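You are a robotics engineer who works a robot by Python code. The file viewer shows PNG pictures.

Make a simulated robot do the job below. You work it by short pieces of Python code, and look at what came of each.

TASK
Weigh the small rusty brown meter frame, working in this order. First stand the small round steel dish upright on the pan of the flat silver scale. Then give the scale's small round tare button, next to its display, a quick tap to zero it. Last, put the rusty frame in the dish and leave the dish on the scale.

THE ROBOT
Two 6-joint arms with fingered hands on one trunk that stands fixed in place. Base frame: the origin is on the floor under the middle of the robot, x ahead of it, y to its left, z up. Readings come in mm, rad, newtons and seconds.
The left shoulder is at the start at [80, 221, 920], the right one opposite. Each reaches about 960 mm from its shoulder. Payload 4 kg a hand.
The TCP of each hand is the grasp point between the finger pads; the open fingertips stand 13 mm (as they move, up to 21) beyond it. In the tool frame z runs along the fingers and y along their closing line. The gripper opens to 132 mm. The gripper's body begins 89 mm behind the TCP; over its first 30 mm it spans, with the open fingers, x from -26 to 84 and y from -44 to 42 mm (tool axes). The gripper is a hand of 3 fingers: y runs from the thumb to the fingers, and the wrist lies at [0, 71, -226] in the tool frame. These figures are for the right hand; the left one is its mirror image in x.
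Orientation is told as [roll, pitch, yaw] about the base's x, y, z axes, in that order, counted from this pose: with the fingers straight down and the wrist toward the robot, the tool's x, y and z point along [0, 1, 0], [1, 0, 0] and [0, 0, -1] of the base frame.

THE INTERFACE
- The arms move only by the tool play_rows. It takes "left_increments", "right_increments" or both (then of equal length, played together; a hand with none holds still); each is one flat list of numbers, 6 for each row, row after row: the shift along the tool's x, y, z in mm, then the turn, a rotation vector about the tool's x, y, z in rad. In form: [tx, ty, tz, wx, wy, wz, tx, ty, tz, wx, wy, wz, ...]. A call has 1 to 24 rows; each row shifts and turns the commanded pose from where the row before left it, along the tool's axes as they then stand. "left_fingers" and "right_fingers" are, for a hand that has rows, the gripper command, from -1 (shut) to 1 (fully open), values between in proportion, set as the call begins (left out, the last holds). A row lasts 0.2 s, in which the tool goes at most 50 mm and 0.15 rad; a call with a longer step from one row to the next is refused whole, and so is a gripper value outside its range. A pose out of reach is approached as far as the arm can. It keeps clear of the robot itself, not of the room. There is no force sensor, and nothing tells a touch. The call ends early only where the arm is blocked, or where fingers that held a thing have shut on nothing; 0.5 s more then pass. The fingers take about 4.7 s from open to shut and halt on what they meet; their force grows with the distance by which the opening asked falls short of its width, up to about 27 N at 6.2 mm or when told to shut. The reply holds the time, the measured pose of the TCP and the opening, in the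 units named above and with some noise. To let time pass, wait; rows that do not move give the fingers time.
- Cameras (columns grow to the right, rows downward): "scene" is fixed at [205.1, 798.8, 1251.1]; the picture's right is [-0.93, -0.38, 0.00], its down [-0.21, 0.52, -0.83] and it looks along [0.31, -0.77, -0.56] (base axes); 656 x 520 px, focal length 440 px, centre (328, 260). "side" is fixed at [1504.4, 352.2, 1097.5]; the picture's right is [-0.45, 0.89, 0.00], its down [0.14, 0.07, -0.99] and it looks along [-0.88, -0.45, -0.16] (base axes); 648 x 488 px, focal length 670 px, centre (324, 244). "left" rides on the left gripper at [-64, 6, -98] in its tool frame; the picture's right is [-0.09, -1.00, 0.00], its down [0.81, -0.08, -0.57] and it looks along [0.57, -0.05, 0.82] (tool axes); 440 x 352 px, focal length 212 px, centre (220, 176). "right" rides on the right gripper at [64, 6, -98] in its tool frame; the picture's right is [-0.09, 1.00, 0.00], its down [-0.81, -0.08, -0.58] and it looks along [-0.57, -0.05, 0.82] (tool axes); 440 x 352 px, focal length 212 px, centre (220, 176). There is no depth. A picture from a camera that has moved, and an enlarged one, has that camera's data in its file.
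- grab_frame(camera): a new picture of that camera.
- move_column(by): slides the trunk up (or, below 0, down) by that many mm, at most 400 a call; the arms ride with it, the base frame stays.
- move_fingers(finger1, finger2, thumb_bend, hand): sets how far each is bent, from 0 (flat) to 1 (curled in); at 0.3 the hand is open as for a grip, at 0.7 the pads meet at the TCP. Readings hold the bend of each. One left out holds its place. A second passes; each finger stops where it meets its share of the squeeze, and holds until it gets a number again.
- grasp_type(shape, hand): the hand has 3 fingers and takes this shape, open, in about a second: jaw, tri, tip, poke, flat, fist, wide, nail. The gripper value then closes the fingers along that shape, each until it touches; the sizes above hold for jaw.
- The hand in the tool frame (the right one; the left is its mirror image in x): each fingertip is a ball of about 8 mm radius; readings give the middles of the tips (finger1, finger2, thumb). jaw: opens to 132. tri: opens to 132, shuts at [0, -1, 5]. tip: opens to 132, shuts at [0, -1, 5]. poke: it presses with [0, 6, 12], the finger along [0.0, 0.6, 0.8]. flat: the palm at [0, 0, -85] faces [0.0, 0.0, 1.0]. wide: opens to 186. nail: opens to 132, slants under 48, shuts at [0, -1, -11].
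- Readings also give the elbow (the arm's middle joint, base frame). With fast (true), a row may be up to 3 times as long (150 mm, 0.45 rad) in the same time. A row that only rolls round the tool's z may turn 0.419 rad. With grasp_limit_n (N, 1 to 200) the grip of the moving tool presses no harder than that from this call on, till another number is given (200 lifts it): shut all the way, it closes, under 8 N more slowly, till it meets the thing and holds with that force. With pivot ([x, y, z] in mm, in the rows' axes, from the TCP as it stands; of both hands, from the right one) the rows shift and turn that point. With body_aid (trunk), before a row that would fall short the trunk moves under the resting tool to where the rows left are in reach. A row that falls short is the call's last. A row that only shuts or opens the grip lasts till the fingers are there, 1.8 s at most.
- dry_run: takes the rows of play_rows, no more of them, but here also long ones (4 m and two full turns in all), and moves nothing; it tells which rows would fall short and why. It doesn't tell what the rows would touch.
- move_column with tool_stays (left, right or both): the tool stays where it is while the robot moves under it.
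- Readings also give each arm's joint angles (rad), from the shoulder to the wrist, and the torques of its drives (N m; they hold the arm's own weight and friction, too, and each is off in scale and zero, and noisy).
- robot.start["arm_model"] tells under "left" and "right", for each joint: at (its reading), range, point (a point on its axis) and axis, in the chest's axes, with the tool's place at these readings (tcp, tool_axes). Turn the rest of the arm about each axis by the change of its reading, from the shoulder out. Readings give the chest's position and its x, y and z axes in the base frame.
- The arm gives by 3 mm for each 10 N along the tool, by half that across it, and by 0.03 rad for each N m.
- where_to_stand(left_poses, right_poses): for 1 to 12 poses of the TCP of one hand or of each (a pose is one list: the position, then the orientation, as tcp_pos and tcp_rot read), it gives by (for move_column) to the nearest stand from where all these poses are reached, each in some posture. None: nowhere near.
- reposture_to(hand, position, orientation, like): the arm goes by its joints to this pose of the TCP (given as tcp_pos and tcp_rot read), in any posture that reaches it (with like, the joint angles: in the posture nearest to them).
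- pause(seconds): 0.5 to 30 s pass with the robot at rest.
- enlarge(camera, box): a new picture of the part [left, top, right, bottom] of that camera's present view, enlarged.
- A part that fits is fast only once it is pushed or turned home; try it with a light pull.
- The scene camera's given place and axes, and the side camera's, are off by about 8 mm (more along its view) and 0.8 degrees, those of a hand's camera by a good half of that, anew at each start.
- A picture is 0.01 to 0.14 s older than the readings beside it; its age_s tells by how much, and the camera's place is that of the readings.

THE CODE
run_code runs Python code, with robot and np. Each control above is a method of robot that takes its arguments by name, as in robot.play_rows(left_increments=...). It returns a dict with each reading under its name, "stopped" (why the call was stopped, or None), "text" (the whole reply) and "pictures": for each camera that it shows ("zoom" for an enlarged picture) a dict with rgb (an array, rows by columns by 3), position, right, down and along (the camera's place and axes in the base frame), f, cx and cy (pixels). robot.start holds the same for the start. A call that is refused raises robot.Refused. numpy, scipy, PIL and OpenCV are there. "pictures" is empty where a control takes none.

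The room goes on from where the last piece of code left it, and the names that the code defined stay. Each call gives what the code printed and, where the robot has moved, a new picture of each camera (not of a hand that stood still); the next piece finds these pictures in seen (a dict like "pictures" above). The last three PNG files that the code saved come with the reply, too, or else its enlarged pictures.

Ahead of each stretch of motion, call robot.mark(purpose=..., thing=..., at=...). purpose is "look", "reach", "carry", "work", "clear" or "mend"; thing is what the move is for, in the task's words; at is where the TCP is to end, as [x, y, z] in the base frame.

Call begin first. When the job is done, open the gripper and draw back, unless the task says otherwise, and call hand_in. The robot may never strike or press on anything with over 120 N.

Request:
begin()

```text
The code runs in /workdir/runs/start0.
time: 0.0
left_tcp_pos: [688.1, 443.7, 374.8]
left_tcp_rot: [0.185, -0.465, -0.044]
left_width: 131.9
left_shape: jaw
left_bend: [0.3, 0.3, 0.3]
left_fingertips: [[-10.8, 74.1, 4.9], [11.2, 74.1, 6.0], [-0.2, -74.7, 4.1]]
left_joint angles: [0.311, 0.641, 0.0, 0.939, -0.218, -1.749, -0.272]
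left_joint torques: [0.65, 22.39, 2.43, 4.66, 0.02, -0.01, -0.1]
left_elbow: [320.5, 296.1, 640.5]
right_tcp_pos: [267.3, -211.1, 969.6]
right_tcp_rot: [0.0, 0.002, 0.0]
right_width: 132.1
right_shape: jaw
right_bend: [0.3, 0.3, 0.3]
right_fingertips: [[11.7, 73.6, 4.8], [-11.5, 73.9, 5.2], [0.3, -74.9, 4.1]]
right_joint angles: [-0.038, 1.346, 0.0, 2.262, -0.026, 1.979, 0.019]
right_joint torques: [0.03, 15.61, 0.89, -4.11, -0.04, -0.39, -0.17]
right_elbow: [452.6, -204.5, 874.9]
trunk travel left (down, up): [-173.0, 667.0]
chest position: [1.4, 0.9, 921.3]
chest axes: [[1.0, 0.0002, -0.0032], [-0.0002, 1.0, -0.0006], [0.0032, 0.0006, 1.0]]
at 0 s; pictures: scene, right, left, side
```

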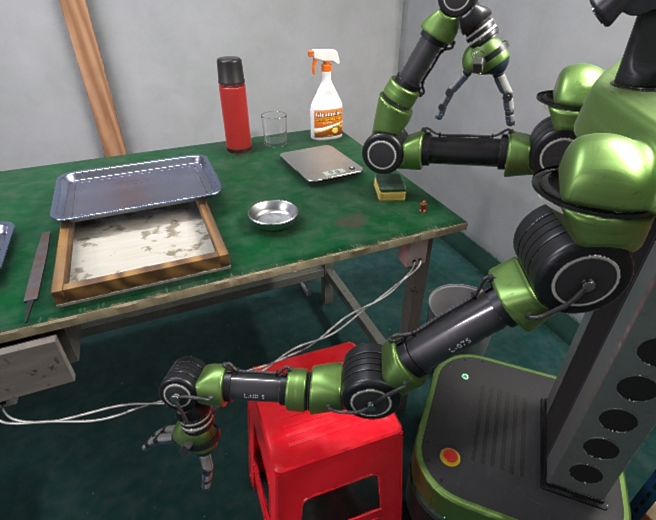

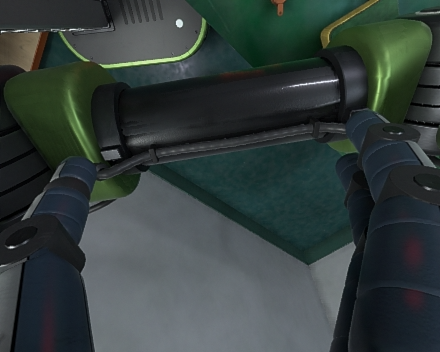

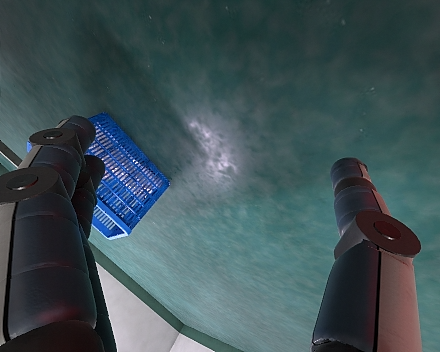

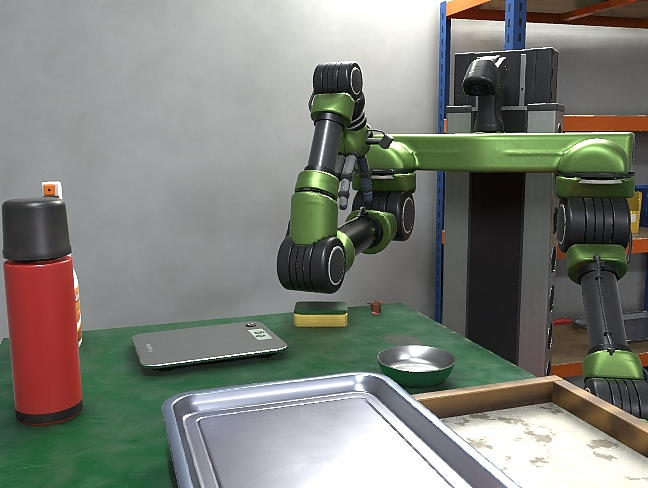

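```python
import json
from PIL import Image
print(robot.start.keys())
print(json.dumps(robot.start['arm_model'],default=str))
for k,p in robot.start['pictures'].items():
    print(k,{a:b for a,b in p.items() if a!='rgb'})
Z={}
def zoom(cam,box,name):
    r=robot.enlarge(camera=cam,box=box)
    p=r['pictures']['zoom']; Z[name]=p
    Image.fromarray(p['rgb']).save(name+'.png')
    print(name,p['rgb'].shape,{a:b for a,b in p.items() if a!='rgb'})
    return p
zoom('scene',[380,170,460,234],'s_frame')
zoom('side',[340,280,412,334],'d_frame')
zoom('scene',[270,125,380,205],'s_scale')
```

```text
dict_keys(['stopped', 'text', 'time', 'left_tcp_pos', 'left_tcp_rot', 'left_width', 'left_shape', 'left_bend', 'left_fingertips', 'left_joint angles', 'left_joint torques', 'left_elbow', 'right_tcp_pos', 'right_tcp_rot', 'right_width', 'right_shape', 'right_bend', 'right_fingertips', 'right_joint angles', 'right_joint torques', 'right_elbow', 'trunk travel left (down, up)', 'chest position', 'chest axes', 'pictures', 'arm_model'])
{"left": {"at": [0.31015, 0.63984, 0.0, 0.93899, -0.21817, -1.74865, -0.27192], "range": [[-1.8675, 1.8675], [-1.15192, 2.16421], [0.0, 0.0], [0.03491, 2.56563], [-2.86234, 2.86234], [-2.00713, 2.00713], [-3.00197, 3.00197]], "point": [[76.7, 220.3, 104.1], [77.0, 220.3, 0.5], [141.3, 240.9, -89.5], [320.1, 298.1, -276.8], [424.8, 331.6, -313.5], [646.2, 402.6, -310.9], [630.6, 413.2, -378.3]], "axis": [[-0.0032, -0.0006, 1.0], [0.3051, -0.9523, 0.0005], [0.0, 0.0, 0.0], [0.3051, -0.9523, 0.0005], [-0.9522, -0.3051, -0.0113], [0.3003, -0.9291, -0.216], [0.2229, -0.1518, 0.9629]], "slides": [false, false, false, false, false, false, false], "tcp": [686.1, 442.5, -540.5], "tool_axes": [[-0.0402, 0.9855, 0.1646], [0.8894, -0.0398, 0.4553], [0.4553, 0.1648, -0.875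]]}, "right": {"at": [-0.03892, 1.34495, 0.0, 2.26282, -0.02705, 1.97973, 0.01885], "range": [[-1.8675, 1.8675], [-1.15192, 2.16421], [0.0, 0.0], [0.03491, 2.56563], [-2.86234, 2.86234], [-2.00713, 2.00713], [-3.00197, 3.00197]], "point": [[76.7, -221.4, 103.9], [77.0, -221.3, 0.3], [186.7, -217.1, -24.6], [450.9, -206.8, -45.5], [435.2, -207.4, 69.3], [330.1, -211.6, 276.7], [285.4, -211.6, 222.8]], "axis": [[0.0032, 0.0006, -1.0], [0.0389, -0.9992, -0.0004], [0.0, 0.0, 0.0], [0.0389, -0.9992, -0.0004], [-0.452, -0.018, 0.8918], [0.0148, -0.9998, -0.0127], [-0.6386, 0.0003, -0.7695]], "slides": [false, false, false, false, false, false, false], "tcp": [260.6, -211.5, 50.7], "tool_axes": [[-0.0002, 1.0, 0.0006], [1.0, 0.0002, 0.0054], [0.0054, 0.0006, -1.0]]}}
scene {'position': array([ 205.1,  798.8, 1251.1]), 'right': array([-0.9266, -0.376 ,  0.    ]), 'down': array([-0.2104,  0.5185, -0.8288]), 'along': array([ 0.3116, -0.768 , -0.5595]), 'f': 439.9, 'cx': 328.0, 'cy': 260.0, 'age_s': 0.023}
right {'position': array([ 272.4, -147.9, 1066.4]), 'right': array([ 0.9958, -0.0911, -0.0017]), 'down': array([-0.0735, -0.8147,  0.5752]), 'along': array([-0.0537, -0.5727, -0.818 ]), 'f': 211.7, 'cx': 220.0, 'cy': 176.0, 'age_s': 0.044}
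left {'position': array([651.1, 363.5, 453.5]), 'right': array([-0.8847, -0.0514, -0.4633]), 'down': array([-0.3577,  0.7122,  0.604 ]), 'along': array([ 0.2989,  0.7001, -0.6485]), 'f': 211.7, 'cx': 220.0, 'cy': 176.0, 'age_s': 0.029}
side {'position': array([1504.4,  352.2, 1097.5]), 'right': array([-0.4538,  0.8911,  0.    ]), 'down': array([ 0.1391,  0.0708, -0.9877]), 'along': array([-0.8802, -0.4482, -0.1561]), 'f': 670.4, 'cx': 324.0, 'cy': 244.0, 'age_s': 0.033}
s_frame (520, 656, 3) {'position': array([ 205.1,  798.8, 1251.1]), 'right': array([-0.9266, -0.376 ,  0.    ]), 'down': array([-0.2104,  0.5185, -0.8288]), 'along': array([ 0.3116, -0.768 , -0.5595]), 'f': 3574.4, 'cx': -419.5, 'cy': 731.2, 'age_s': 0.023}
d_frame (488, 648, 3) {'position': array([1504.4,  352.2, 1097.5]), 'right': array([-0.4538,  0.8911,  0.    ]), 'down': array([ 0.1391,  0.0708, -0.9877]), 'along': array([-0.8802, -0.4482, -0.1561]), 'f': 6033.5, 'cx': -144.0, 'cy': -323.0, 'age_s': 0.033}
s_scale (520, 656, 3) {'position': array([ 205.1,  798.8, 1251.1]), 'right': array([-0.9266, -0.376 ,  0.    ]), 'down': array([-0.2104,  0.5185, -0.8288]), 'along': array([ 0.3116, -0.768 , -0.5595]), 'f': 2623.5, 'cx': 345.9, 'cy': 826.5, 'age_s': 0.023}
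at 0 s; pictures: s_frame.png, d_frame.png, s_scale.png
```

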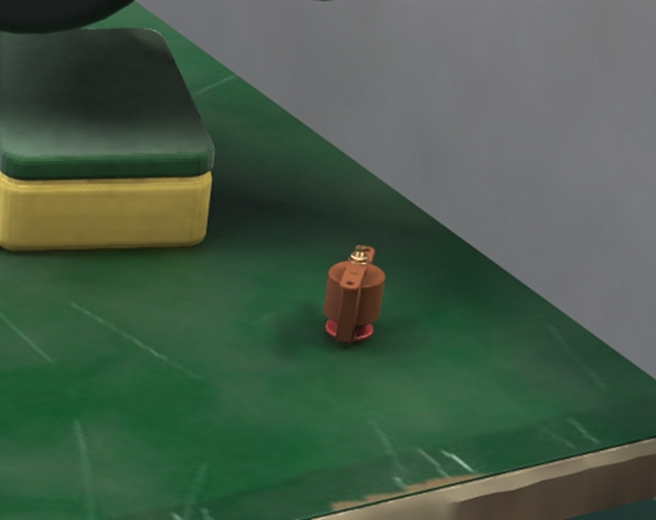

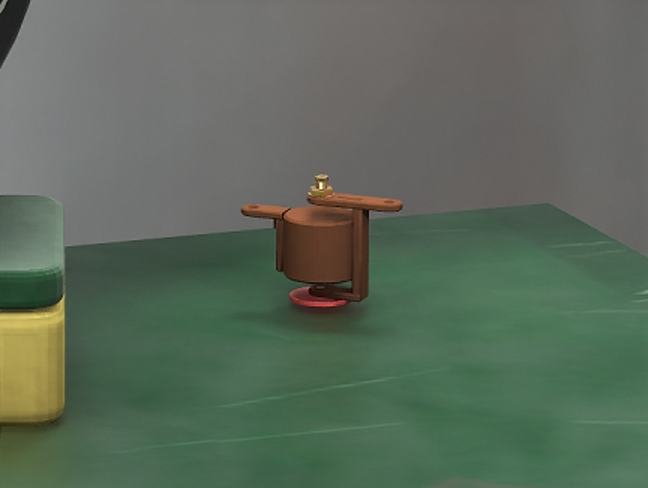

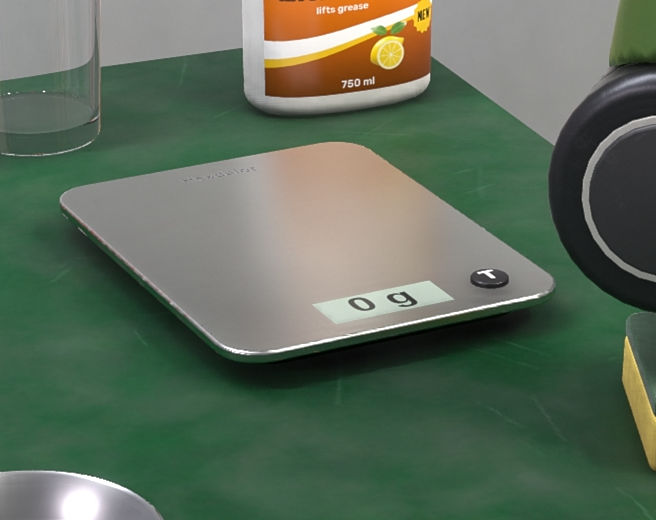

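```python
zoom('side',[120,280,300,415],'d_scale')
zoom('side',[365,325,465,400],'d_dish')
zoom('scene',[235,184,311,244],'s_dish')
```

```text
d_scale (488, 648, 3) {'position': array([1504.4,  352.2, 1097.5]), 'right': array([-0.4538,  0.8911,  0.    ]), 'down': array([ 0.1391,  0.0708, -0.9877]), 'along': array([-0.8802, -0.4482, -0.1561]), 'f': 2413.4, 'cx': 734.4, 'cy': -128.6, 'age_s': 0.033}
d_dish (488, 648, 3) {'position': array([1504.4,  352.2, 1097.5]), 'right': array([-0.4538,  0.8911,  0.    ]), 'down': array([ 0.1391,  0.0708, -0.9877]), 'along': array([-0.8802, -0.4482, -0.1561]), 'f': 4344.1, 'cx': -265.7, 'cy': -523.9, 'age_s': 0.033}
s_dish (520, 656, 3) {'position': array([ 205.1,  798.8, 1251.1]), 'right': array([-0.9266, -0.376 ,  0.    ]), 'down': array([-0.2104,  0.5185, -0.8288]), 'along': array([ 0.3116, -0.768 , -0.5595]), 'f': 3797.2, 'cx': 802.7, 'cy': 657.1, 'age_s': 0.023}
at 0 s; pictures: d_scale.png, d_dish.png, s_dish.png
```

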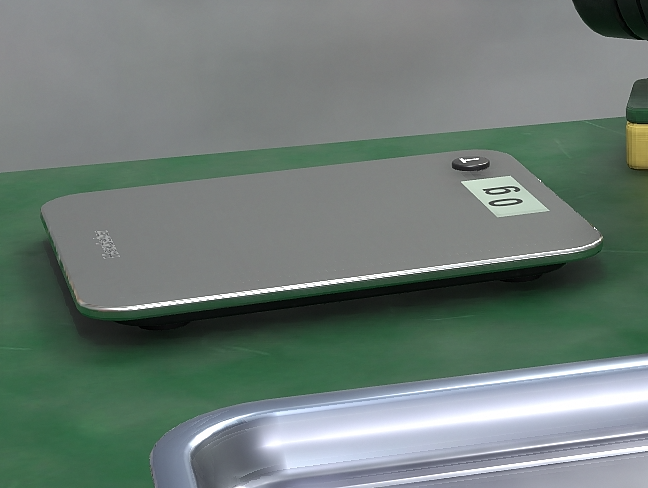

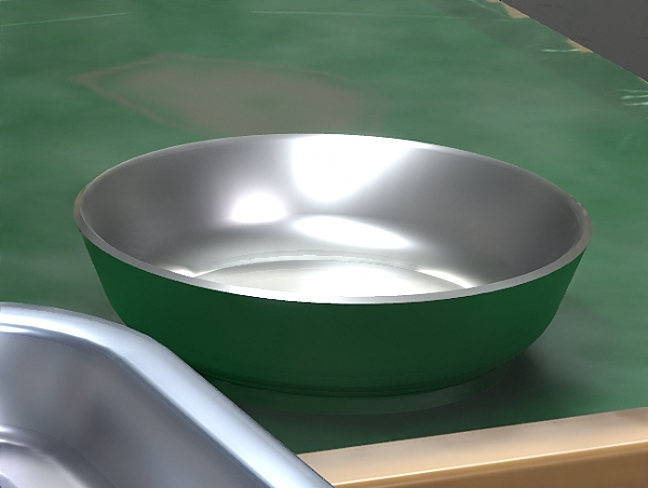

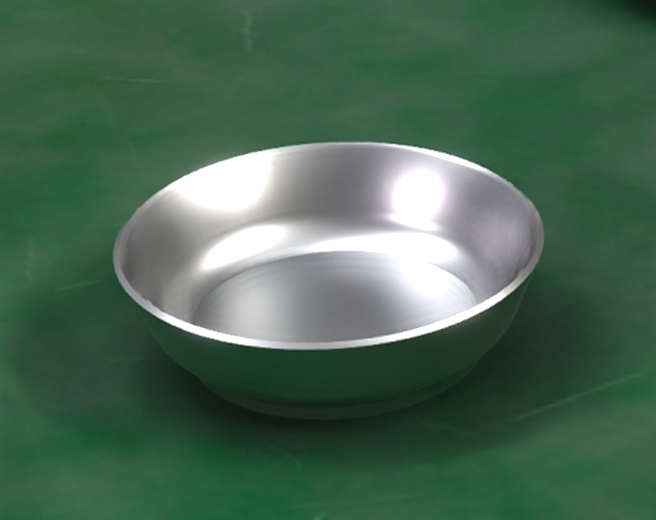

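```python
def ray(p,u,v):
    d=p['along']+p['right']*(u-p['cx'])/p['f']+p['down']*(v-p['cy'])/p['f']
    return np.array(p['position'],float),d/np.linalg.norm(d)
def tri(*obs):
    A=np.zeros((3,3));b=np.zeros(3);rs=[]
    for p,u,v in obs:
        o,d=ray(p,u,v);M=np.eye(3)-np.outer(d,d);A+=M;b+=M@o;rs.append((o,M))
    x=np.linalg.solve(A,b)
    return x.round(1),[round(float(np.linalg.norm(M@(x-o))),1) for o,M in rs]
def onz(p,u,v,z):
    o,d=ray(p,u,v);return o+d*(z-o[2])/d[2]
def proj(p,X):
    d=np.array(X)-p['position'];return np.array([p['cx']+p['f']*(d@p['right'])/(d@p['along']),p['cy']+p['f']*(d@p['down'])/(d@p['along'])]).T
np.set_printoptions(suppress=True,precision=3)
print('button',tri((Z['s_scale'],489,275),(Z['d_scale'],470,160.5)))
print('frame top',tri((Z['s_frame'],360,248),(Z['d_frame'],321,176)))
print('frame base',tri((Z['s_frame'],349,329),(Z['d_frame'],319,297)))
print('dish',tri((Z['s_dish'],328,245),(Z['d_dish'],332,217)))
for n,a,b in [('disp',(312,304),(498,217)),('disp',(335,324),(549,210)),('disp',(454,299),(510,176)),('disp',(428,280),(461,181))]:
    print(n,tri((Z['s_scale'],*a),(Z['d_scale'],*b)))
print('tablecorner',tri((robot.start['pictures']['scene'],467,224),(Z['d_frame'],549,204)))
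zoom('scene',[320,0,560,190],'s_arm')
zoom('side',[250,50,450,200],'d_arm')
zoom('scene',[200,30,480,252],'s_all')
```

```text
button (array([ 568.8, -267.6,  787.2]), [5.6, 5.6])
frame top (array([ 344.7, -128.9,  795.7]), [3.8, 3.8])
frame base (array([ 344.8, -129.2,  769.6]), [4.1, 4.1])
dish (array([638.4,  54.3, 795.8]), [4.8, 4.8])
disp (array([ 632.6, -211.5,  784.8]), [5.8, 5.8])
disp (array([ 615. , -195.7,  785. ]), [5.3, 5.3])
disp (array([ 575.9, -240.8,  784.9]), [5.6, 5.6])
disp (array([ 594.1, -256.2,  785.3]), [5.6, 5.6])
tablecorner (array([ 240.6, -115. ,  766. ]), [1.5, 1.5])
s_arm (520, 656, 3) {'position': array([ 205.1,  798.8, 1251.1]), 'right': array([-0.927, -0.376,  0.   ]), 'down': array([-0.21 ,  0.518, -0.829]), 'along': array([ 0.312, -0.768, -0.559]), 'f': 1202.5, 'cx': 21.9, 'cy': 710.7, 'age_s': 0.023}
d_arm (488, 648, 3) {'position': array([1504.4,  352.2, 1097.5]), 'right': array([-0.454,  0.891,  0.   ]), 'down': array([ 0.139,  0.071, -0.988]), 'along': array([-0.88 , -0.448, -0.156]), 'f': 2172.0, 'cx': 239.8, 'cy': 629.6, 'age_s': 0.033}
s_all (520, 656, 3) {'position': array([ 205.1,  798.8, 1251.1]), 'right': array([-0.927, -0.376,  0.   ]), 'down': array([-0.21 ,  0.518, -0.829]), 'along': array([ 0.312, -0.768, -0.559]), 'f': 1030.4, 'cx': 299.9, 'cy': 538.7, 'age_s': 0.023}
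at 0 s; pictures: s_arm.png, d_arm.png, s_all.png
```

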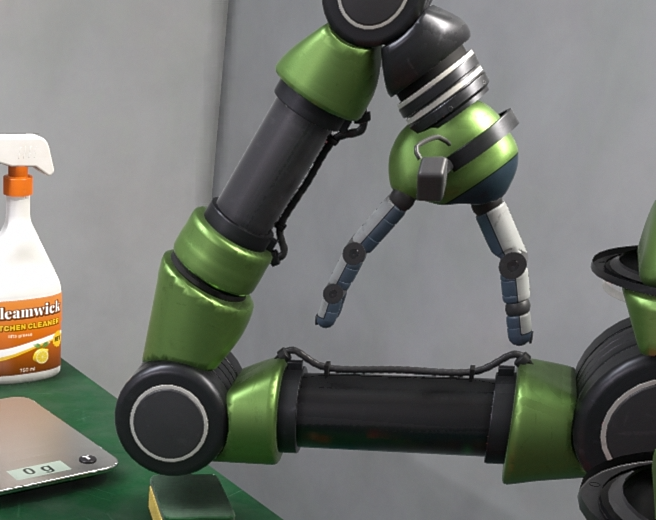

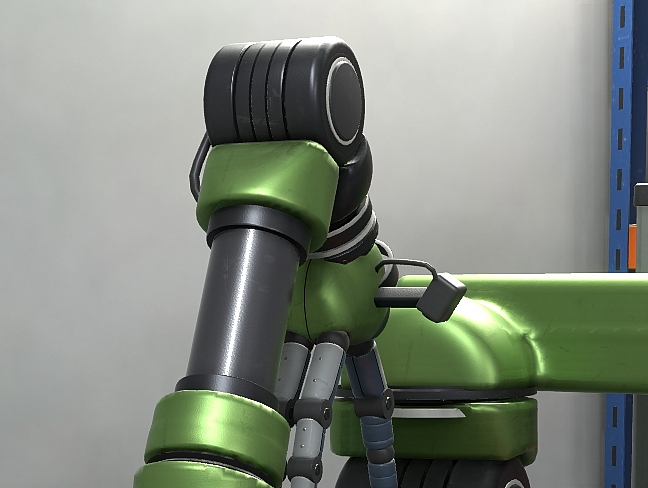

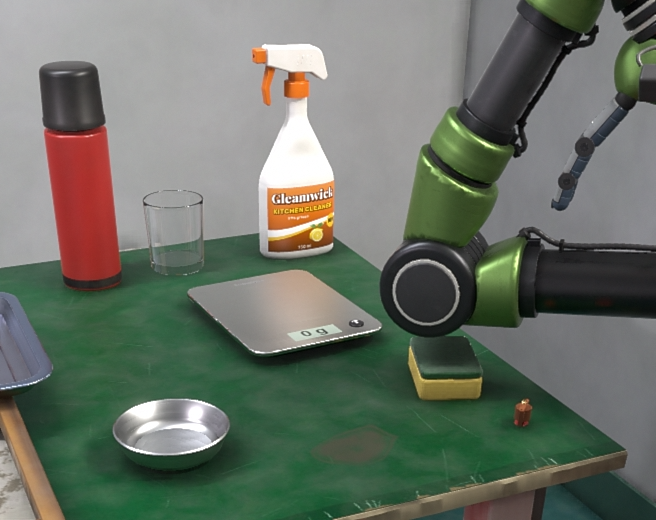

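```python
from scipy.spatial.transform import Rotation as Ro
from scipy.optimize import least_squares
S=robot.start['pictures']['scene'];D=robot.start['pictures']['side']
for n,uv in dict(corner=(467,224),edge1=(330,256),edge2=(150,299),edge3=(0,334),far=(344,134),far2=(0,171),woodR=(231,268),woodL=(55,307),thermos=(239,149),glass=(275,143),spray=(327,136),sp1=(378,201),sp2=(406,200),sp3=(374,189)).items():
    print(n,onz(S,*uv,767).round())
print('scale corners')
for uv in [(52,191),(355,137),(572,292),(228,364)]: print(onz(Z['s_scale'],*uv,785).round())
for uv in [(35,199),(500,148),(612,245),(82,311)]: print(onz(Z['d_scale'],*uv,785).round())
AM=robot.start['arm_model']
def fk(side,q,ch=921.3):
    m=AM[side];R=np.eye(3);t=np.zeros(3);pts=[]
    for i in range(7):
        p=np.array(m['point'][i]);a=np.array(m['axis'][i])
        pts.append(R@p+t)
        if np.linalg.norm(a)>0:
            Ri=Ro.from_rotvec(a/np.linalg.norm(a)*(q[i]-m['at'][i])).as_matrix()
            t=t+R@(p-Ri@p);R=R@Ri
    C=np.array(robot.start['chest axes']).T;c=np.array([1.4,.9,ch])
    return C@(R@np.array(m['tcp'])+t)+c, C@R@np.array(m['tool_axes']).T, np.array([C@p+c for p in pts])
R0=np.array([[0,1,0],[1,0,0],[0,0,-1.]]).T
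def rpy2R(r): return Ro.from_euler('xyz',r).as_matrix()@R0
def R2rpy(R): return Ro.from_matrix(R@R0.T).as_euler('xyz')
for s in ['left','right']:
    p,R,pts=fk(s,robot.start[s+'_joint angles']);print(p,R2rpy(R));print(pts)
def ik(side,P,R,ch,q0):
    idx=[0,1,3,4,5,6];rg=np.array(AM[side]['range'])[idx]
    def f(x):
        q=np.zeros(7);q[idx]=x;p,Rr,_=fk(side,q,ch)
        return np.r_[p-P,300*Ro.from_matrix(Rr@R.T).as_rotvec()]
    s=least_squares(f,np.clip(np.array(q0)[idx],rg[:,0]+1e-4,rg[:,1]-1e-4),bounds=(rg[:,0],rg[:,1]))
    q=np.zeros(7);q[idx]=s.x
    return q,np.linalg.norm(s.fun)
q0=robot.start['right_joint angles']
for ch in [921,1020,1100,1200,1300]:
  for n,P in dict(dish=[638,54,785],scale=[670,-290,805],btn=[569,-268,800],frame=[345,-129,785]).items():
    for yaw in [0]:
        q,e=ik('right',np.array(P),rpy2R([0,0,yaw]),ch,q0);print(ch,n,yaw,q.round(2),round(e,1),fk('right',q,ch)[2][3].round())
```

```text
corner [ 241. -116.  767.]
edge1 [476. 120. 767.]
edge2 [716. 363. 767.]
edge3 [875. 521. 767.]
far [ 713. -599.  767.]
far2 [1496.   67.  767.]
woodR [637. 230. 767.]
woodL [851. 441. 767.]
thermos [ 968. -338.  767.]
glass [ 889. -430.  767.]
spray [ 759. -558.  767.]
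sp1 [ 458. -152.  767.]
sp2 [ 396. -183.  767.]
sp3 [ 488. -214.  767.]
scale corners
[ 811. -308.  785.]
[ 701. -437.  785.]
[ 533. -282.  785.]
[ 645. -151.  785.]
[ 718. -398.  785.]
[ 553. -259.  785.]
[ 659. -136.  785.]
[ 823. -277.  785.]
[686.029 443.857 379.07 ] [ 0.185 -0.47  -0.043]
[[  78.389  221.278 1025.022]
 [  78.358  221.216  921.421]
 [ 142.448  241.861  831.281]
 [ 320.796  299.202  643.592]
 [ 425.384  332.804  606.665]
 [ 646.716  404.037  608.786]
 [ 630.945  414.585  541.418]]
[ 262.08  -210.874  971.692] [-0.001 -0.002  0.   ]
[[  78.477 -220.422 1025.087]
 [  78.445 -220.384  921.486]
 [ 188.095 -216.277  896.348]
 [ 452.258 -206.179  874.874]
 [ 436.899 -206.7    989.721]
 [ 332.412 -210.703 1197.436]
 [ 287.513 -210.77  1143.701]]
921 dish 0 [-0.44  1.62  0.    0.03 -2.78  2.01 -2.49] 130.6 [415. -61. 977.]
921 scale 0 [0.1  1.62 0.   0.03 2.86 2.01 2.84] 186.2 [ 449. -258.  977.]
921 btn 0 [-0.04  1.05  0.    2.21  0.26  2.01  0.2 ] 324.5 [ 423. -207.  768.]
921 frame 0 [-0.18  0.98  0.    2.57 -0.21  2.01  0.01] 140.4 [ 406. -162.  745.]
1020 dish 0 [-0.43  1.49  0.    0.03 -2.82  2.01 -2.58] 87.7 [ 421.  -63. 1029.]
1020 scale 0 [0.09 1.49 0.   0.03 2.86 2.01 2.88] 145.5 [ 454. -256. 1027.]
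1020 btn 0 [-0.04  0.97  0.    2.43  0.21  2.01  0.16] 366.7 [ 408. -208.  838.]
1020 frame 0 [-0.16  0.88  0.    2.57 -0.21  2.01 -0.01] 202.6 [ 387. -171.  809.]
1100 dish 0 [-0.42  1.4   0.    0.03 -2.84  2.01 -2.64] 47.4 [ 422.  -67. 1073.]
1100 scale 0 [0.09 1.39 0.   0.03 2.86 2.01 2.9 ] 110.3 [ 453. -253. 1071.]
1100 btn 0 [-0.03  0.92  0.    2.57  0.17  2.01  0.12] 406.6 [ 399. -211.  903.]
1100 frame 0 [-0.15  0.8   0.    2.57 -0.22  2.01 -0.03] 265.3 [ 370. -176.  865.]
1200 dish 0 [-0.41  1.28  0.    0.03 -2.86  1.97 -2.71] 4.1 [ 418.  -73. 1131.]
1200 scale 0 [0.08 1.28 0.   0.03 2.86 2.01 2.93] 73.6 [ 448. -249. 1131.]
1200 btn 0 [-0.03  0.84  0.    2.57  0.19  2.01  0.13] 467.4 [ 383. -210.  978.]
1200 frame 0 [-0.14  0.71  0.    2.57 -0.23  2.01 -0.05] 350.3 [ 348. -182.  940.]
1300 dish 0 [-0.41  1.07  0.    0.22 -2.86  1.89 -2.73] 19.7 [ 396.  -82. 1152.]
1300 scale 0 [0.08 1.05 0.   0.27 2.86 2.01 2.94] 65.7 [ 422. -246. 1146.]
1300 btn 0 [-0.04  0.76  0.    2.57  0.21  2.01  0.14] 537.8 [ 365. -209. 1055.]
1300 frame 0 [-0.14  0.63  0.    2.57 -0.26  2.01 -0.08] 439.1 [ 327. -186. 1019.]
at 0 s; pictures: none, as the robot has not moved
```

```python
def edge_d(p): return (p[1]-p[0]+355)/2**.5   # >0: off the table
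T=dict(dish=[638,54,785],scale=[690,-305,805],btn=[569,-268,800],frame=[345,-129,785])
for ch in [1150,1250]:
  for n,P in T.items():
    for yaw in [-2.8,-2.3,-1.8,-1.3,-0.8,0.8,1.3,1.8,2.3,2.8]:
        out=[]
        for s in [[0,.7,0,1.3,2.2,1.2,0],[0,.7,0,1.3,-2.2,1.2,0],[0,.7,0,1.3,0,-1.2,2],[0,.7,0,1.3,0,-1.2,-2]]:
            q,e=ik('right',np.array(P),rpy2R([0,0,yaw]),ch,s)
            if e<1 and not any(np.abs(q-o).max()<.05 for o in out): out.append(q)
        print(ch,n,yaw,' | '.join(str(np.delete(q,2).round(2)) for q in out), fk('right',out[0],ch)[2][3].round() if out else '')
zoom('scene',[100,300,340,500],'s_left')
```

```text
1150 dish -2.8  
1150 dish -2.3 [-0.41  0.61  1.51  0.27 -1.47  2.77] [ 305. -123.  865.]
1150 dish -1.8 [-0.36  0.67  1.4  -2.58  1.62 -0.82] | [-0.36  0.67  1.4   0.56 -1.62  2.32] [ 324. -128.  880.]
1150 dish -1.3 [-0.34  0.76  1.23 -2.41  1.85 -1.24] | [-0.34  0.76  1.23  0.73 -1.85  1.9 ] [ 348. -124.  905.]
1150 dish -0.8  
1150 dish 0.8  
1150 dish 1.3  
1150 dish 1.8  
1150 dish 2.3 [-0.57  0.74  1.26  2.43  1.8   1.17] | [-0.57  0.74  1.26 -0.71 -1.8  -1.98] [316. -69. 900.]
1150 dish 2.8 [-0.54  0.66  1.42  2.62  1.59  0.74] | [-0.54  0.66  1.42 -0.52 -1.59 -2.4 ] [300. -86. 876.]
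1150 scale -2.8 [ 0.2   0.63  1.54 -2.81  1.55 -0.44] | [ 0.2   0.63  1.54  0.34 -1.55  2.7 ] [ 325. -270.  869.]
1150 scale -2.3 [ 0.24  0.69  1.42 -2.53  1.71 -0.87] | [ 0.24  0.69  1.42  0.61 -1.71  2.28] [ 340. -284.  886.]
1150 scale -1.8 [ 0.25  0.79  1.25 -2.38  1.93 -1.28] | [ 0.25  0.79  1.25  0.76 -1.93  1.87] [ 361. -293.  912.]
1150 scale -1.3  
1150 scale -0.8  
1150 scale 0.8  
1150 scale 1.3  
1150 scale 1.8 [0.03 0.73 1.35 2.45 1.81 1.05] | [ 0.03  0.73  1.35 -0.69 -1.81 -2.09] [ 357. -228.  896.]
1150 scale 2.3 [0.06 0.65 1.5  2.67 1.61 0.63] | [ 0.06  0.65  1.5  -0.47 -1.61 -2.51] [ 336. -235.  875.]
1150 scale 2.8 [ 0.11  0.61  1.57 -0.15 -1.5  -2.95] [ 323. -248.  865.]
1150 btn -2.8 [ 0.17  0.34  2.02 -2.82  1.72 -0.35] | [ 0.17  0.34  2.02  0.32 -1.72  2.79] [ 238. -247.  810.]
1150 btn -2.3 [ 0.22  0.4   1.93 -2.51  1.87 -0.73] | [ 0.22  0.4   1.93  0.63 -1.87  2.41] [ 254. -260.  819.]
1150 btn -1.8  
1150 btn -1.3  
1150 btn -0.8  
1150 btn 0.8  
1150 btn 1.3  
1150 btn 1.8 [-0.04  0.44  1.86  2.37  2.    0.94] | [-0.04  0.44  1.86 -0.77 -2.   -2.2 ] [ 272. -212.  827.]
1150 btn 2.3 [-0.01  0.37  1.97  2.62  1.8   0.59] | [-0.01  0.37  1.97 -0.52 -1.8  -2.55] [ 250. -218.  815.]
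1150 btn 2.8 [ 0.06  0.33  2.03 -0.18 -1.69 -2.94] [ 236. -229.  808.]
1150 frame -2.8  
1150 frame -2.3  
1150 frame -1.8  
1150 frame -1.3  
1150 frame -0.8  
1150 frame 0.8  
1150 frame 1.3  
1150 frame 1.8  
1150 frame 2.3  
1150 frame 2.8  
1250 dish -2.8  
1250 dish -2.3 [-0.41  0.52  1.35 -2.85  1.24 -0.44] | [-0.41  0.52  1.35  0.29 -1.24  2.7 ] [ 281. -133.  945.]
1250 dish -1.8 [-0.36  0.59  1.24 -2.57  1.42 -0.95] | [-0.36  0.59  1.24  0.57 -1.42  2.19] [ 304. -135.  960.]
1250 dish -1.3 [-0.34  0.7   1.05 -2.44  1.66 -1.4 ] | [-0.34  0.7   1.05  0.7  -1.66  1.74] [ 334. -130.  988.]
1250 dish -0.8 [-0.35  0.84  0.79 -2.48  1.88 -1.86] | [-0.35  0.84  0.79  0.66 -1.88  1.28] [ 365. -115. 1029.]
1250 dish 0.8  
1250 dish 1.3 [-0.53  0.99  0.5   2.63  1.98  2.29] | [-0.53  0.99  0.5  -0.51 -1.98 -0.85] [ 366.  -50. 1076.]
1250 dish 1.8 [-0.56  0.81  0.84  2.46  1.85  1.78] | [-0.56  0.81  0.84 -0.68 -1.85 -1.36] [ 331.  -61. 1020.]
1250 dish 2.3 [-0.57  0.68  1.09  2.45  1.62  1.32] | [-0.57  0.68  1.09 -0.69 -1.62 -1.82] [302. -78. 982.]
1250 dish 2.8 [-0.54  0.58  1.26  2.61  1.38  0.86] | [-0.54  0.58  1.26 -0.53 -1.38 -2.28] [281. -98. 956.]
1250 scale -2.8 [ 0.2   0.53  1.4  -2.79  1.32 -0.52] | [ 0.2   0.53  1.4   0.35 -1.32  2.62] [ 296. -264.  946.]
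1250 scale -2.3 [ 0.24  0.6   1.28 -2.54  1.52 -1.  ] | [ 0.24  0.6   1.28  0.6  -1.52  2.14] [ 315. -278.  962.]
1250 scale -1.8 [ 0.25  0.71  1.09 -2.43  1.76 -1.44] | [ 0.25  0.71  1.09  0.71 -1.76  1.7 ] [ 343. -289.  990.]
1250 scale -1.3 [ 0.24  0.84  0.85 -2.48  1.98 -1.9 ] | [ 0.24  0.84  0.85  0.66 -1.98  1.24] [ 374. -292. 1028.]
1250 scale -0.8  
1250 scale 0.8  
1250 scale 1.3 [0.03 0.77 0.99 2.43 1.87 1.64] | [ 0.03  0.77  0.99 -0.71 -1.87 -1.5 ] [ 366. -228. 1006.]
1250 scale 1.8 [0.03 0.65 1.2  2.47 1.62 1.2 ] | [ 0.03  0.65  1.2  -0.67 -1.62 -1.94] [ 335. -227.  974.]
1250 scale 2.3 [0.06 0.56 1.36 2.66 1.4  0.74] | [ 0.06  0.56  1.36 -0.48 -1.4  -2.4 ] [ 308. -233.  952.]
1250 scale 2.8 [ 0.11  0.51  1.43 -0.15 -1.26 -2.92] [ 293. -244.  941.]
1250 btn -2.8 [ 0.17  0.2   1.88 -2.82  1.46 -0.44] | [ 0.17  0.2   1.88  0.32 -1.46  2.7 ] [ 190. -239.  891.]
1250 btn -2.3 [ 0.22  0.27  1.8  -2.54  1.66 -0.89] | [ 0.22  0.27  1.8   0.6  -1.66  2.26] [ 210. -250.  898.]
1250 btn -1.8 [ 0.24  0.35  1.67 -2.39  1.92 -1.28] | [ 0.24  0.35  1.67  0.75 -1.92  1.86] [ 238. -260.  911.]
1250 btn -1.3  
1250 btn -0.8  
1250 btn 0.8  
1250 btn 1.3  
1250 btn 1.8 [-0.04  0.32  1.72  2.43  1.81  1.13] | [-0.04  0.32  1.72 -0.71 -1.81 -2.01] [ 231. -214.  905.]
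1250 btn 2.3 [-0.01  0.24  1.83  2.64  1.57  0.72] | [-0.01  0.24  1.83 -0.51 -1.57 -2.42] [ 204. -219.  895.]
1250 btn 2.8 [ 0.06  0.19  1.9  -0.18 -1.41 -2.89] [ 187. -227.  889.]
1250 frame -2.8  
1250 frame -2.3 [-0.17 -0.36  2.41 -2.73  1.48 -0.58] | [-0.17 -0.36  2.42  0.41 -1.48  2.56] [ -18. -237.  886.]
1250 frame -1.8 [-0.09 -0.28  2.35 -2.47  1.76 -1.01] | [-0.09 -0.28  2.35  0.67 -1.76  2.13] [  12. -226.  879.]
1250 frame -1.3  
1250 frame -0.8  
1250 frame 0.8  
1250 frame 1.3  
1250 frame 1.8  
1250 frame 2.3 [-0.58 -0.25  2.33  2.42  1.87  1.13] | [-0.58 -0.25  2.33 -0.73 -1.87 -2.02] [  33. -250.  877.]
1250 frame 2.8 [-0.52 -0.34  2.4   2.63  1.56  0.74] | [-0.52 -0.34  2.4  -0.51 -1.56 -2.4 ] [   1. -265.  884.]
s_left (520, 656, 3) {'position': array([ 205.1,  798.8, 1251.1]), 'right': array([-0.927, -0.376,  0.   ]), 'down': array([-0.21 ,  0.518, -0.829]), 'along': array([ 0.312, -0.768, -0.559]), 'f': 1143.8, 'cx': 608.8, 'cy': -104.0, 'age_s': 0.023}
at 0 s; pictures: s_left.png
```

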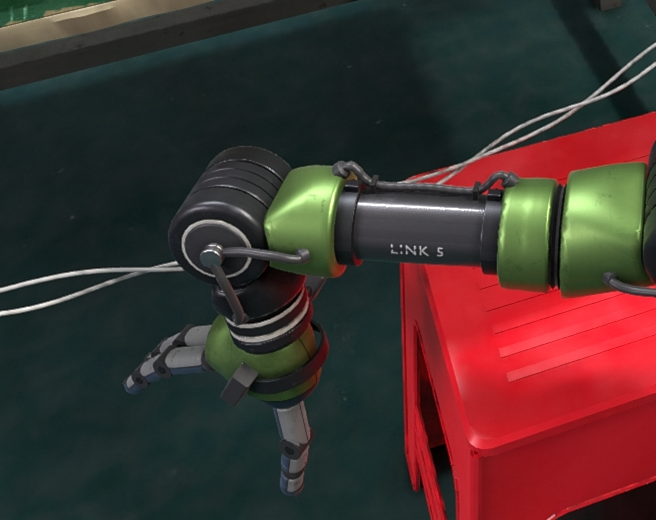

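```python
zoom('scene',[408,195,438,219],'s_frame2')
zoom('side',[360,294,392,318],'d_frame2')
a=tri((Z['s_frame'],349,284),(Z['d_frame'],390,203));b=tri((Z['s_frame'],369,251),(Z['d_frame'],252,207));print(a,b,np.arctan2(*(a[0]-b[0])[[1,0]]))
def circ(p,uvs,z):
    X=np.array([onz(p,u,v,z)[:2] for u,v in uvs])
    s=least_squares(lambda c:np.linalg.norm(X-c[:2],axis=1)-c[2],np.r_[X.mean(0),50]);return s.x.round(1),np.abs(s.fun).max().round(1)
sd=[(113,258),(544,232),(350,142),(310,349),(180,329),(480,313),(180,179),(480,165)]
dd=[(74,208),(591,228),(320,133),(345,303),(150,272),(520,283),(150,152),(520,167)]
print(circ(Z['s_dish'],sd,796),circ(Z['d_dish'],dd,796))
print('tray',onz(S,221,188,812),onz(S,205,156,812))
zoom('right',[230,0,400,136],'r0')
```

```text
s_frame2 (520, 656, 3) {'position': array([ 205.1,  798.8, 1251.1]), 'right': array([-0.927, -0.376,  0.   ]), 'down': array([-0.21 ,  0.518, -0.829]), 'along': array([ 0.312, -0.768, -0.559]), 'f': 7038.7, 'cx': -1192.0, 'cy': 1108.0, 'age_s': 0.023}
d_frame2 (488, 648, 3) {'position': array([1504.4,  352.2, 1097.5]), 'right': array([-0.454,  0.891,  0.   ]), 'down': array([ 0.139,  0.071, -0.988]), 'along': array([-0.88 , -0.448, -0.156]), 'f': 10726.2, 'cx': -508.0, 'cy': -748.0, 'age_s': 0.033}
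(array([ 344.1, -113.5,  791.6]), [3.9, 3.9]) (array([ 344.4, -145. ,  787.3]), [3.9, 3.9]) 1.5803198483885081
(array([642.1,  43.4,  55.7]), np.float64(1.0)) (array([648.5,  59.8,  55.6]), np.float64(1.0))
tray [797.084   9.992 812.   ] [ 954.445 -149.856  812.   ]
r0 (352, 440, 3) {'position': array([ 272.4, -147.9, 1066.4]), 'right': array([ 0.996, -0.091, -0.002]), 'down': array([-0.073, -0.815,  0.575]), 'along': array([-0.054, -0.573, -0.818]), 'f': 547.9, 'cx': -25.9, 'cy': 455.5, 'age_s': 0.044}
at 0 s; pictures: s_frame2.png, d_frame2.png, r0.png
```

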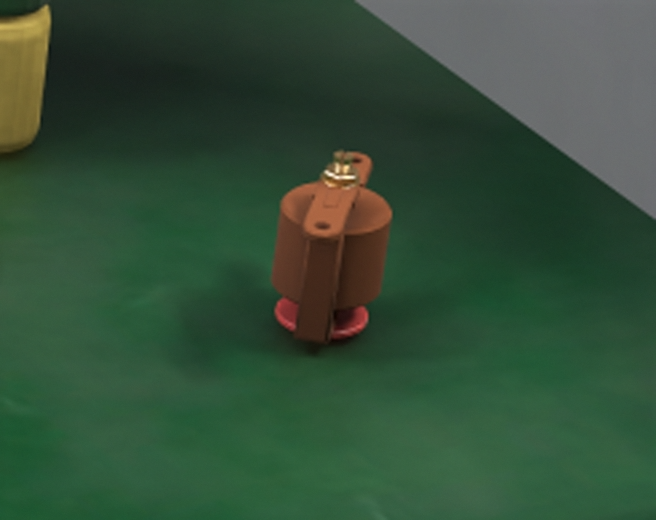

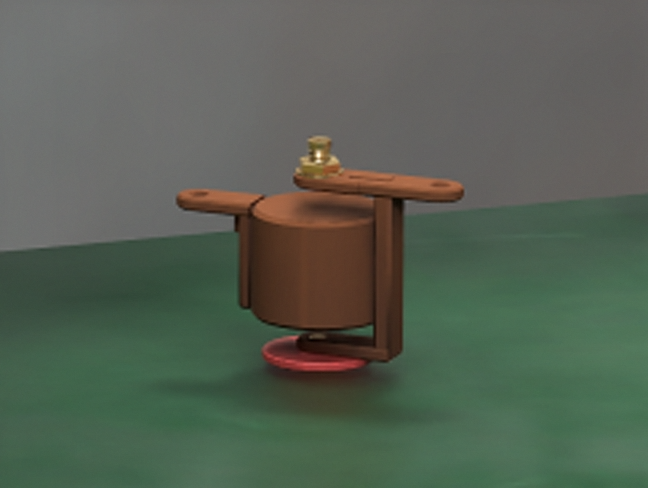

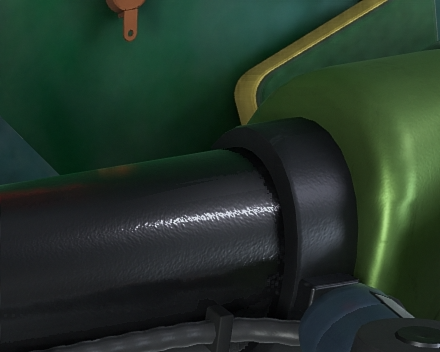

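```python
print('hand cam frame hole',onz(Z['r0'],130,34,787))
last=robot.start
def pose(side='right',r=None):
    r=r or last
    return np.array(r[side+'_tcp_pos'],float),rpy2R(r[side+'_tcp_rot'])
def rows_from(poses):
    out=[]
    for (p0,Ra),(p1,Rb) in zip(poses[:-1],poses[1:]):
        out.append(np.r_[Ra.T@(p1-p0),Ro.from_matrix(Ra.T@Rb).as_rotvec()])
    return np.array(out)
def show(r):
    global last
    last=r
    for k in ['stopped','time','right_tcp_pos','right_tcp_rot','right_width','right_bend','right_fingertips','right_joint angles','right_joint torques','right_elbow','chest position']: print(k,r.get(k))
p,R=pose('left');c=np.array([78.4,221.2,0])
ps=[(c+Ro.from_euler('z',a).apply(p-c),Ro.from_euler('z',a).as_matrix()@R) for a in [0,.035,.095,.13]]
print(ps[-1][0])
robot.mark(purpose='clear',thing='table edge (idle left hand out of the way before the trunk rises)',at=ps[-1][0].round().tolist())
r=robot.play_rows(left_increments=rows_from(ps).ravel().tolist());print(r['stopped'],r['left_tcp_pos'])
robot.mark(purpose='reach',thing='small round steel dish',at=[640,50,880])
r=robot.move_column(by=370);show(r);print(r['left_tcp_pos'])
for cam in ['scene','side']:
    Image.fromarray(robot.grab_frame(camera=cam)['pictures'][cam]['rgb']).save(cam+'.png')
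```

```text
hand cam frame hole [ 335.812 -141.668  787.   ]
[654.112 520.86  374.8  ]
None [653.7, 519.8, 375.7]
stopped None
time 7.3
right_tcp_pos [266.1, -210.4, 1340.2]
right_tcp_rot [-0.002, 0.002, 0.0]
right_width 132.1
right_bend [0.3, 0.3, 0.3]
right_fingertips [[11.7, 73.6, 4.8], [-11.5, 73.9, 5.2], [0.3, -74.9, 4.1]]
right_joint angles [-0.042, 1.347, 0.0, 2.262, -0.028, 1.977, 0.021]
right_joint torques [-0.03, 15.86, 1.14, -4.55, -0.01, -0.43, -0.2]
right_elbow [455.7, -205.6, 1242.4]
chest position [5.0, -0.0, 1289.7]
[653.5, 519.3, 746.4]
at 7 s; pictures: scene, right, left, side, scene.png, side.png
```

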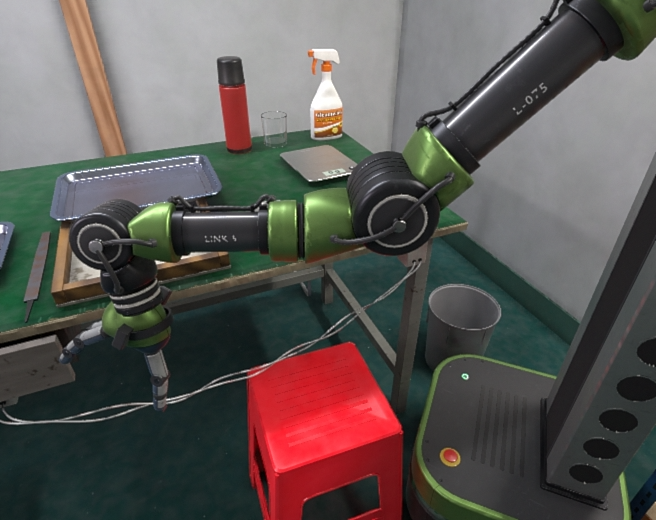

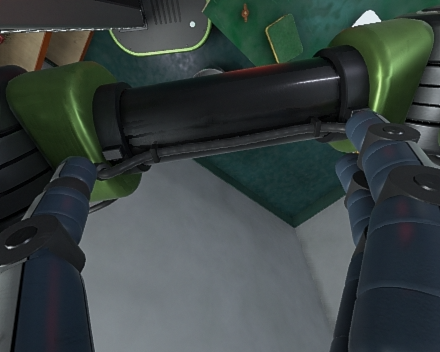

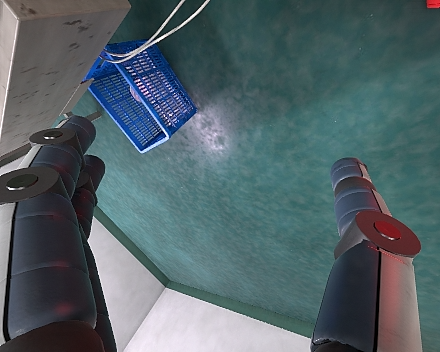

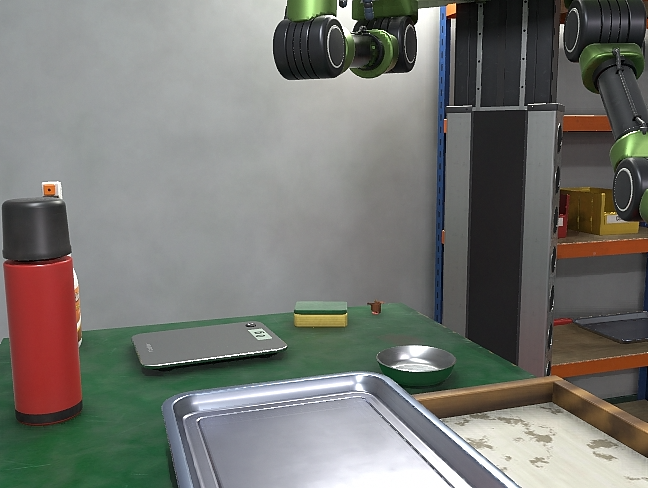

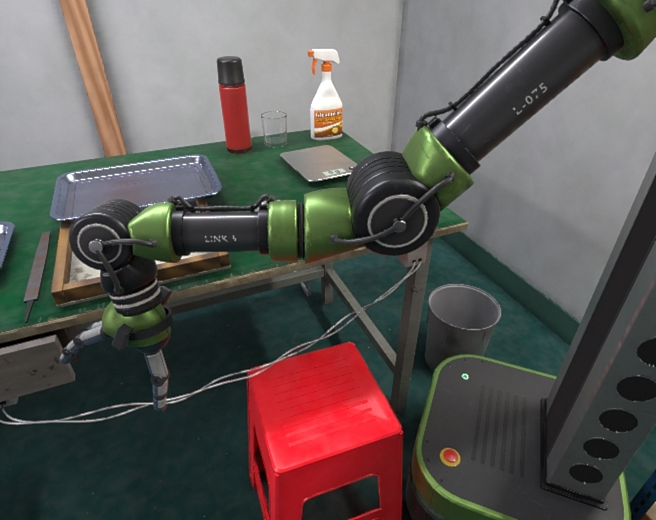

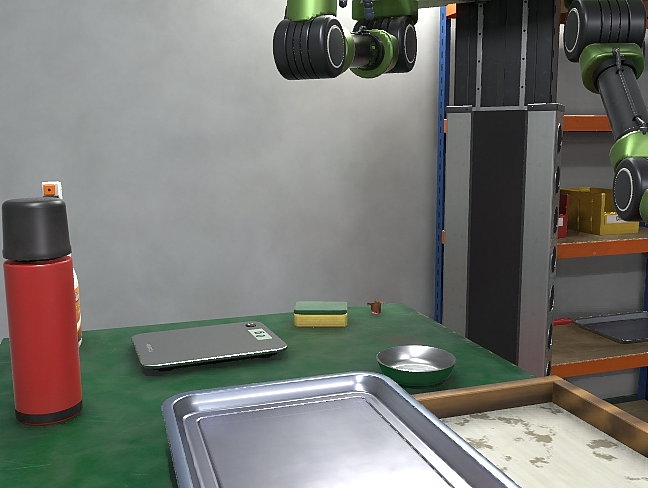

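```python
CH=1290
def resample(dense,vmax=46,wmax=.14,ease=True):
    d=rows_from(dense);cost=np.maximum(np.linalg.norm(d[:,:3],axis=1)/vmax,np.linalg.norm(d[:,3:],axis=1)/wmax)
    s=np.r_[0,np.cumsum(cost)];L=s[-1]
    if ease and L>1.2:
        n=int(np.ceil(L+1));w=np.ones(n);w[0]=w[-1]=.5
    else:
        n=max(1,int(np.ceil(L)));w=np.ones(n)
    t=np.r_[0,np.cumsum(w)]/w.sum()*L
    out=[]
    for x in t:
        i=min(np.searchsorted(s,x,side='right')-1,len(dense)-2);f=(x-s[i])/max(s[i+1]-s[i],1e-9)
        (p0,Ra),(p1,Rb)=dense[i],dense[i+1]
        out.append((p0+f*(p1-p0),Ra@Ro.from_rotvec(f*Ro.from_matrix(Ra.T@Rb).as_rotvec()).as_matrix()))
    return out
def orth(R): return Ro.from_matrix(R).as_matrix()
def jpath(P,R):
    p0,Ra=pose();q0=np.array(last['right_joint angles']);q1,e=ik('right',np.array(P,float),R,CH,[0,.6,0,1.3,2.4,1.5,1.2]);print(q1,e)
    pf,Rf,_=fk('right',q0,CH);dense=[]
    dr=Ro.from_matrix(Ra@orth(Rf).T).as_rotvec()
    for t in np.linspace(0,1,200):
        p,Rr,_=fk('right',q0+t*(q1-q0),CH);dense.append((p+(1-t)*(p0-pf),Ro.from_rotvec((1-t)*dr).as_matrix()@orth(Rr)))
    return dense
ps=resample(jpath([636,53,885],rpy2R([0,0,2.4])))
for p,R in ps: print(p.round(),R2rpy(R).round(2))
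rows=rows_from(ps);print(len(rows))
print(robot.dry_run(right_increments=rows.ravel().tolist())['text'])
```

```text
[-0.566  0.683  0.     1.256  2.466  1.69   1.137] 5.548907343916465e-12
[ 266. -210. 1340.] [-0.  0.  0.]
[ 268. -219. 1342.] [-0.04  0.04  0.04]
[ 275. -236. 1347.] [-0.11  0.12  0.12]
[ 286. -252. 1352.] [-0.18  0.2   0.2 ]
[ 301. -267. 1357.] [-0.24  0.28  0.28]
[ 321. -281. 1362.] [-0.29  0.35  0.36]
[ 345. -292. 1365.] [-0.33  0.42  0.45]
[ 373. -300. 1366.] [-0.36  0.49  0.55]
[ 405. -305. 1364.] [-0.38  0.56  0.66]
[ 439. -306. 1359.] [-0.38  0.61  0.78]
[ 476. -302. 1350.] [-0.37  0.66  0.91]
[ 513. -293. 1335.] [-0.35  0.7   1.06]
[ 550. -279. 1316.] [-0.31  0.72  1.21]
[ 584. -262. 1293.] [-0.26  0.73  1.36]
[ 613. -242. 1267.] [-0.22  0.72  1.51]
[ 638. -219. 1239.] [-0.17  0.7   1.64]
[ 659. -194. 1208.] [-0.13  0.66  1.77]
[ 675. -169. 1175.] [-0.1   0.62  1.88]
[ 686. -142. 1142.] [-0.07  0.57  1.98]
[ 693. -115. 1107.] [-0.05  0.51  2.07]
[ 696.  -88. 1072.] [-0.03  0.44  2.14]
[ 694.  -61. 1037.] [-0.02  0.37  2.21]
[ 688.  -34. 1002.] [-0.01  0.29  2.26]
[678.  -8. 968.] [-0.01  0.21  2.31]
[664.  17. 934.] [-0.    0.13  2.35]
[646.  41. 901.] [-0.    0.04  2.39]
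[636.  53. 885.] [-0.   0.   2.4]
26
Traceback (most recent call last):
  File "code8", line 27, in <module>
    print(robot.dry_run(right_increments=rows.ravel().tolist())['text'])
          ~~~~~~~~~~~~~^^^^^^^^^^^^^^^^^^^^^^^^^^^^^^^^^^^^^^^^
Refused: increments must be a list of 6 to 144 entries
at 7 s; pictures: none, as the robot has not moved
```

```python
dense=jpath([636,53,885],rpy2R([0,0,2.4]))
def check(ps,verbose=True):
    q=np.array(last['right_joint angles']);out=[]
    for p,R in ps:
        q,e=ik('right',p,R,CH,q);out.append(np.r_[np.delete(q,2),e,fk('right',q,CH)[2][3]])
    out=np.array(out)
    if verbose: print(out.round(2))
    return out
b=.25;d2=[]
for t,(p,R) in zip(np.linspace(0,1,200),dense):
    pl=dense[0][0]*(1-t)+dense[-1][0]*t; rl=np.array([0,0,2.4*t])
    bb=b*min(1,t/.3)
    d2.append((p*(1-bb)+pl*bb,rpy2R(R2rpy(R)*(1-bb)+rl*bb)))
ps=resample(d2,48.5,.147);rows=rows_from(ps);print(len(rows));check(ps)
print(robot.dry_run(right_increments=rows.ravel().tolist())['text'])
```

```text
[-0.566  0.683  0.     1.256  2.466  1.69   1.137] 5.548907343916465e-12
22
[[  -0.04    1.34    2.25   -0.03    1.99    0.02    0.    451.93 -205.34
  1241.24]
 [  -0.05    1.33    2.23    0.03    1.99    0.05    0.    450.99 -201.
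  1235.89]
 [  -0.08    1.29    2.19    0.14    1.98    0.09    0.    448.42 -191.15
  1224.04]
 [  -0.11    1.26    2.15    0.24    1.98    0.14    0.    444.75 -179.9
  1210.85]
 [  -0.15    1.22    2.1     0.35    1.98    0.19    0.    439.75 -167.5
  1196.54]
 [  -0.18    1.18    2.06    0.46    2.      0.23    0.    433.27 -154.36
  1181.35]
 [  -0.23    1.13    2.03    0.58    2.01    0.28    6.49  424.53 -138.9
  1164.92]
 [  -0.27    1.09    2.      0.7     2.01    0.33   13.35  414.95 -125.88
  1148.98]
 [  -0.3     1.05    1.95    0.83    2.01    0.4    15.36  406.47 -117.53
  1135.5 ]
 [  -0.33    1.01    1.9     0.97    2.01    0.46   16.17  397.88 -110.72
  1122.73]
 [  -0.35    0.97    1.85    1.11    2.01    0.53   15.37  389.53 -105.22
  1111.12]
 [  -0.38    0.94    1.79    1.25    2.01    0.6    12.57  381.73 -100.62
  1101.04]
 [  -0.4     0.92    1.73    1.39    2.01    0.67    7.48  374.63  -96.46
  1092.66]
 [  -0.42    0.9     1.67    1.53    2.01    0.73    0.3   368.38  -92.51
  1086.01]
 [  -0.44    0.87    1.62    1.66    1.98    0.79    0.    360.2   -89.34
  1076.78]
 [  -0.45    0.84    1.58    1.79    1.95    0.85    0.    352.02  -86.82
  1067.89]
 [  -0.47    0.81    1.53    1.9     1.91    0.91    0.    343.95  -84.81
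  1059.47]
 [  -0.49    0.78    1.49    2.01    1.88    0.96    0.    335.98  -83.21
  1051.53]
 [  -0.51    0.76    1.44    2.12    1.84    1.01    0.    328.17  -81.9
  1044.09]
 [  -0.52    0.73    1.39    2.22    1.8     1.05    0.    320.55  -80.77
  1037.22]
 [  -0.54    0.71    1.34    2.32    1.75    1.09    0.    313.22  -79.68
  1030.99]
 [  -0.56    0.69    1.28    2.42    1.71    1.12    0.    306.28  -78.49
  1025.51]
 [  -0.57    0.68    1.26    2.47    1.69    1.14    0.    303.01  -77.8
  1023.1 ]]
right hand would fall short: row 6, 7, 8, 9, 10, 11, 12, 13, 14, 15, 16, 17, 18, 19, 20, 21, 22 (row 6: joint 5 at its end (1 is at the shoulder); short by 20.0 mm and 0.087 rad; another posture of the arm reaches the last pose; with body_aid the robot looks for a place from which the rows are in reach)
right fingertips at the last pose, as now bent (base frame): [[574.0, 94.0, 881.0], [590.0, 112.0, 881.0], [692.0, 3.0, 882.0]]
at 7 s; pictures: scene, side
```

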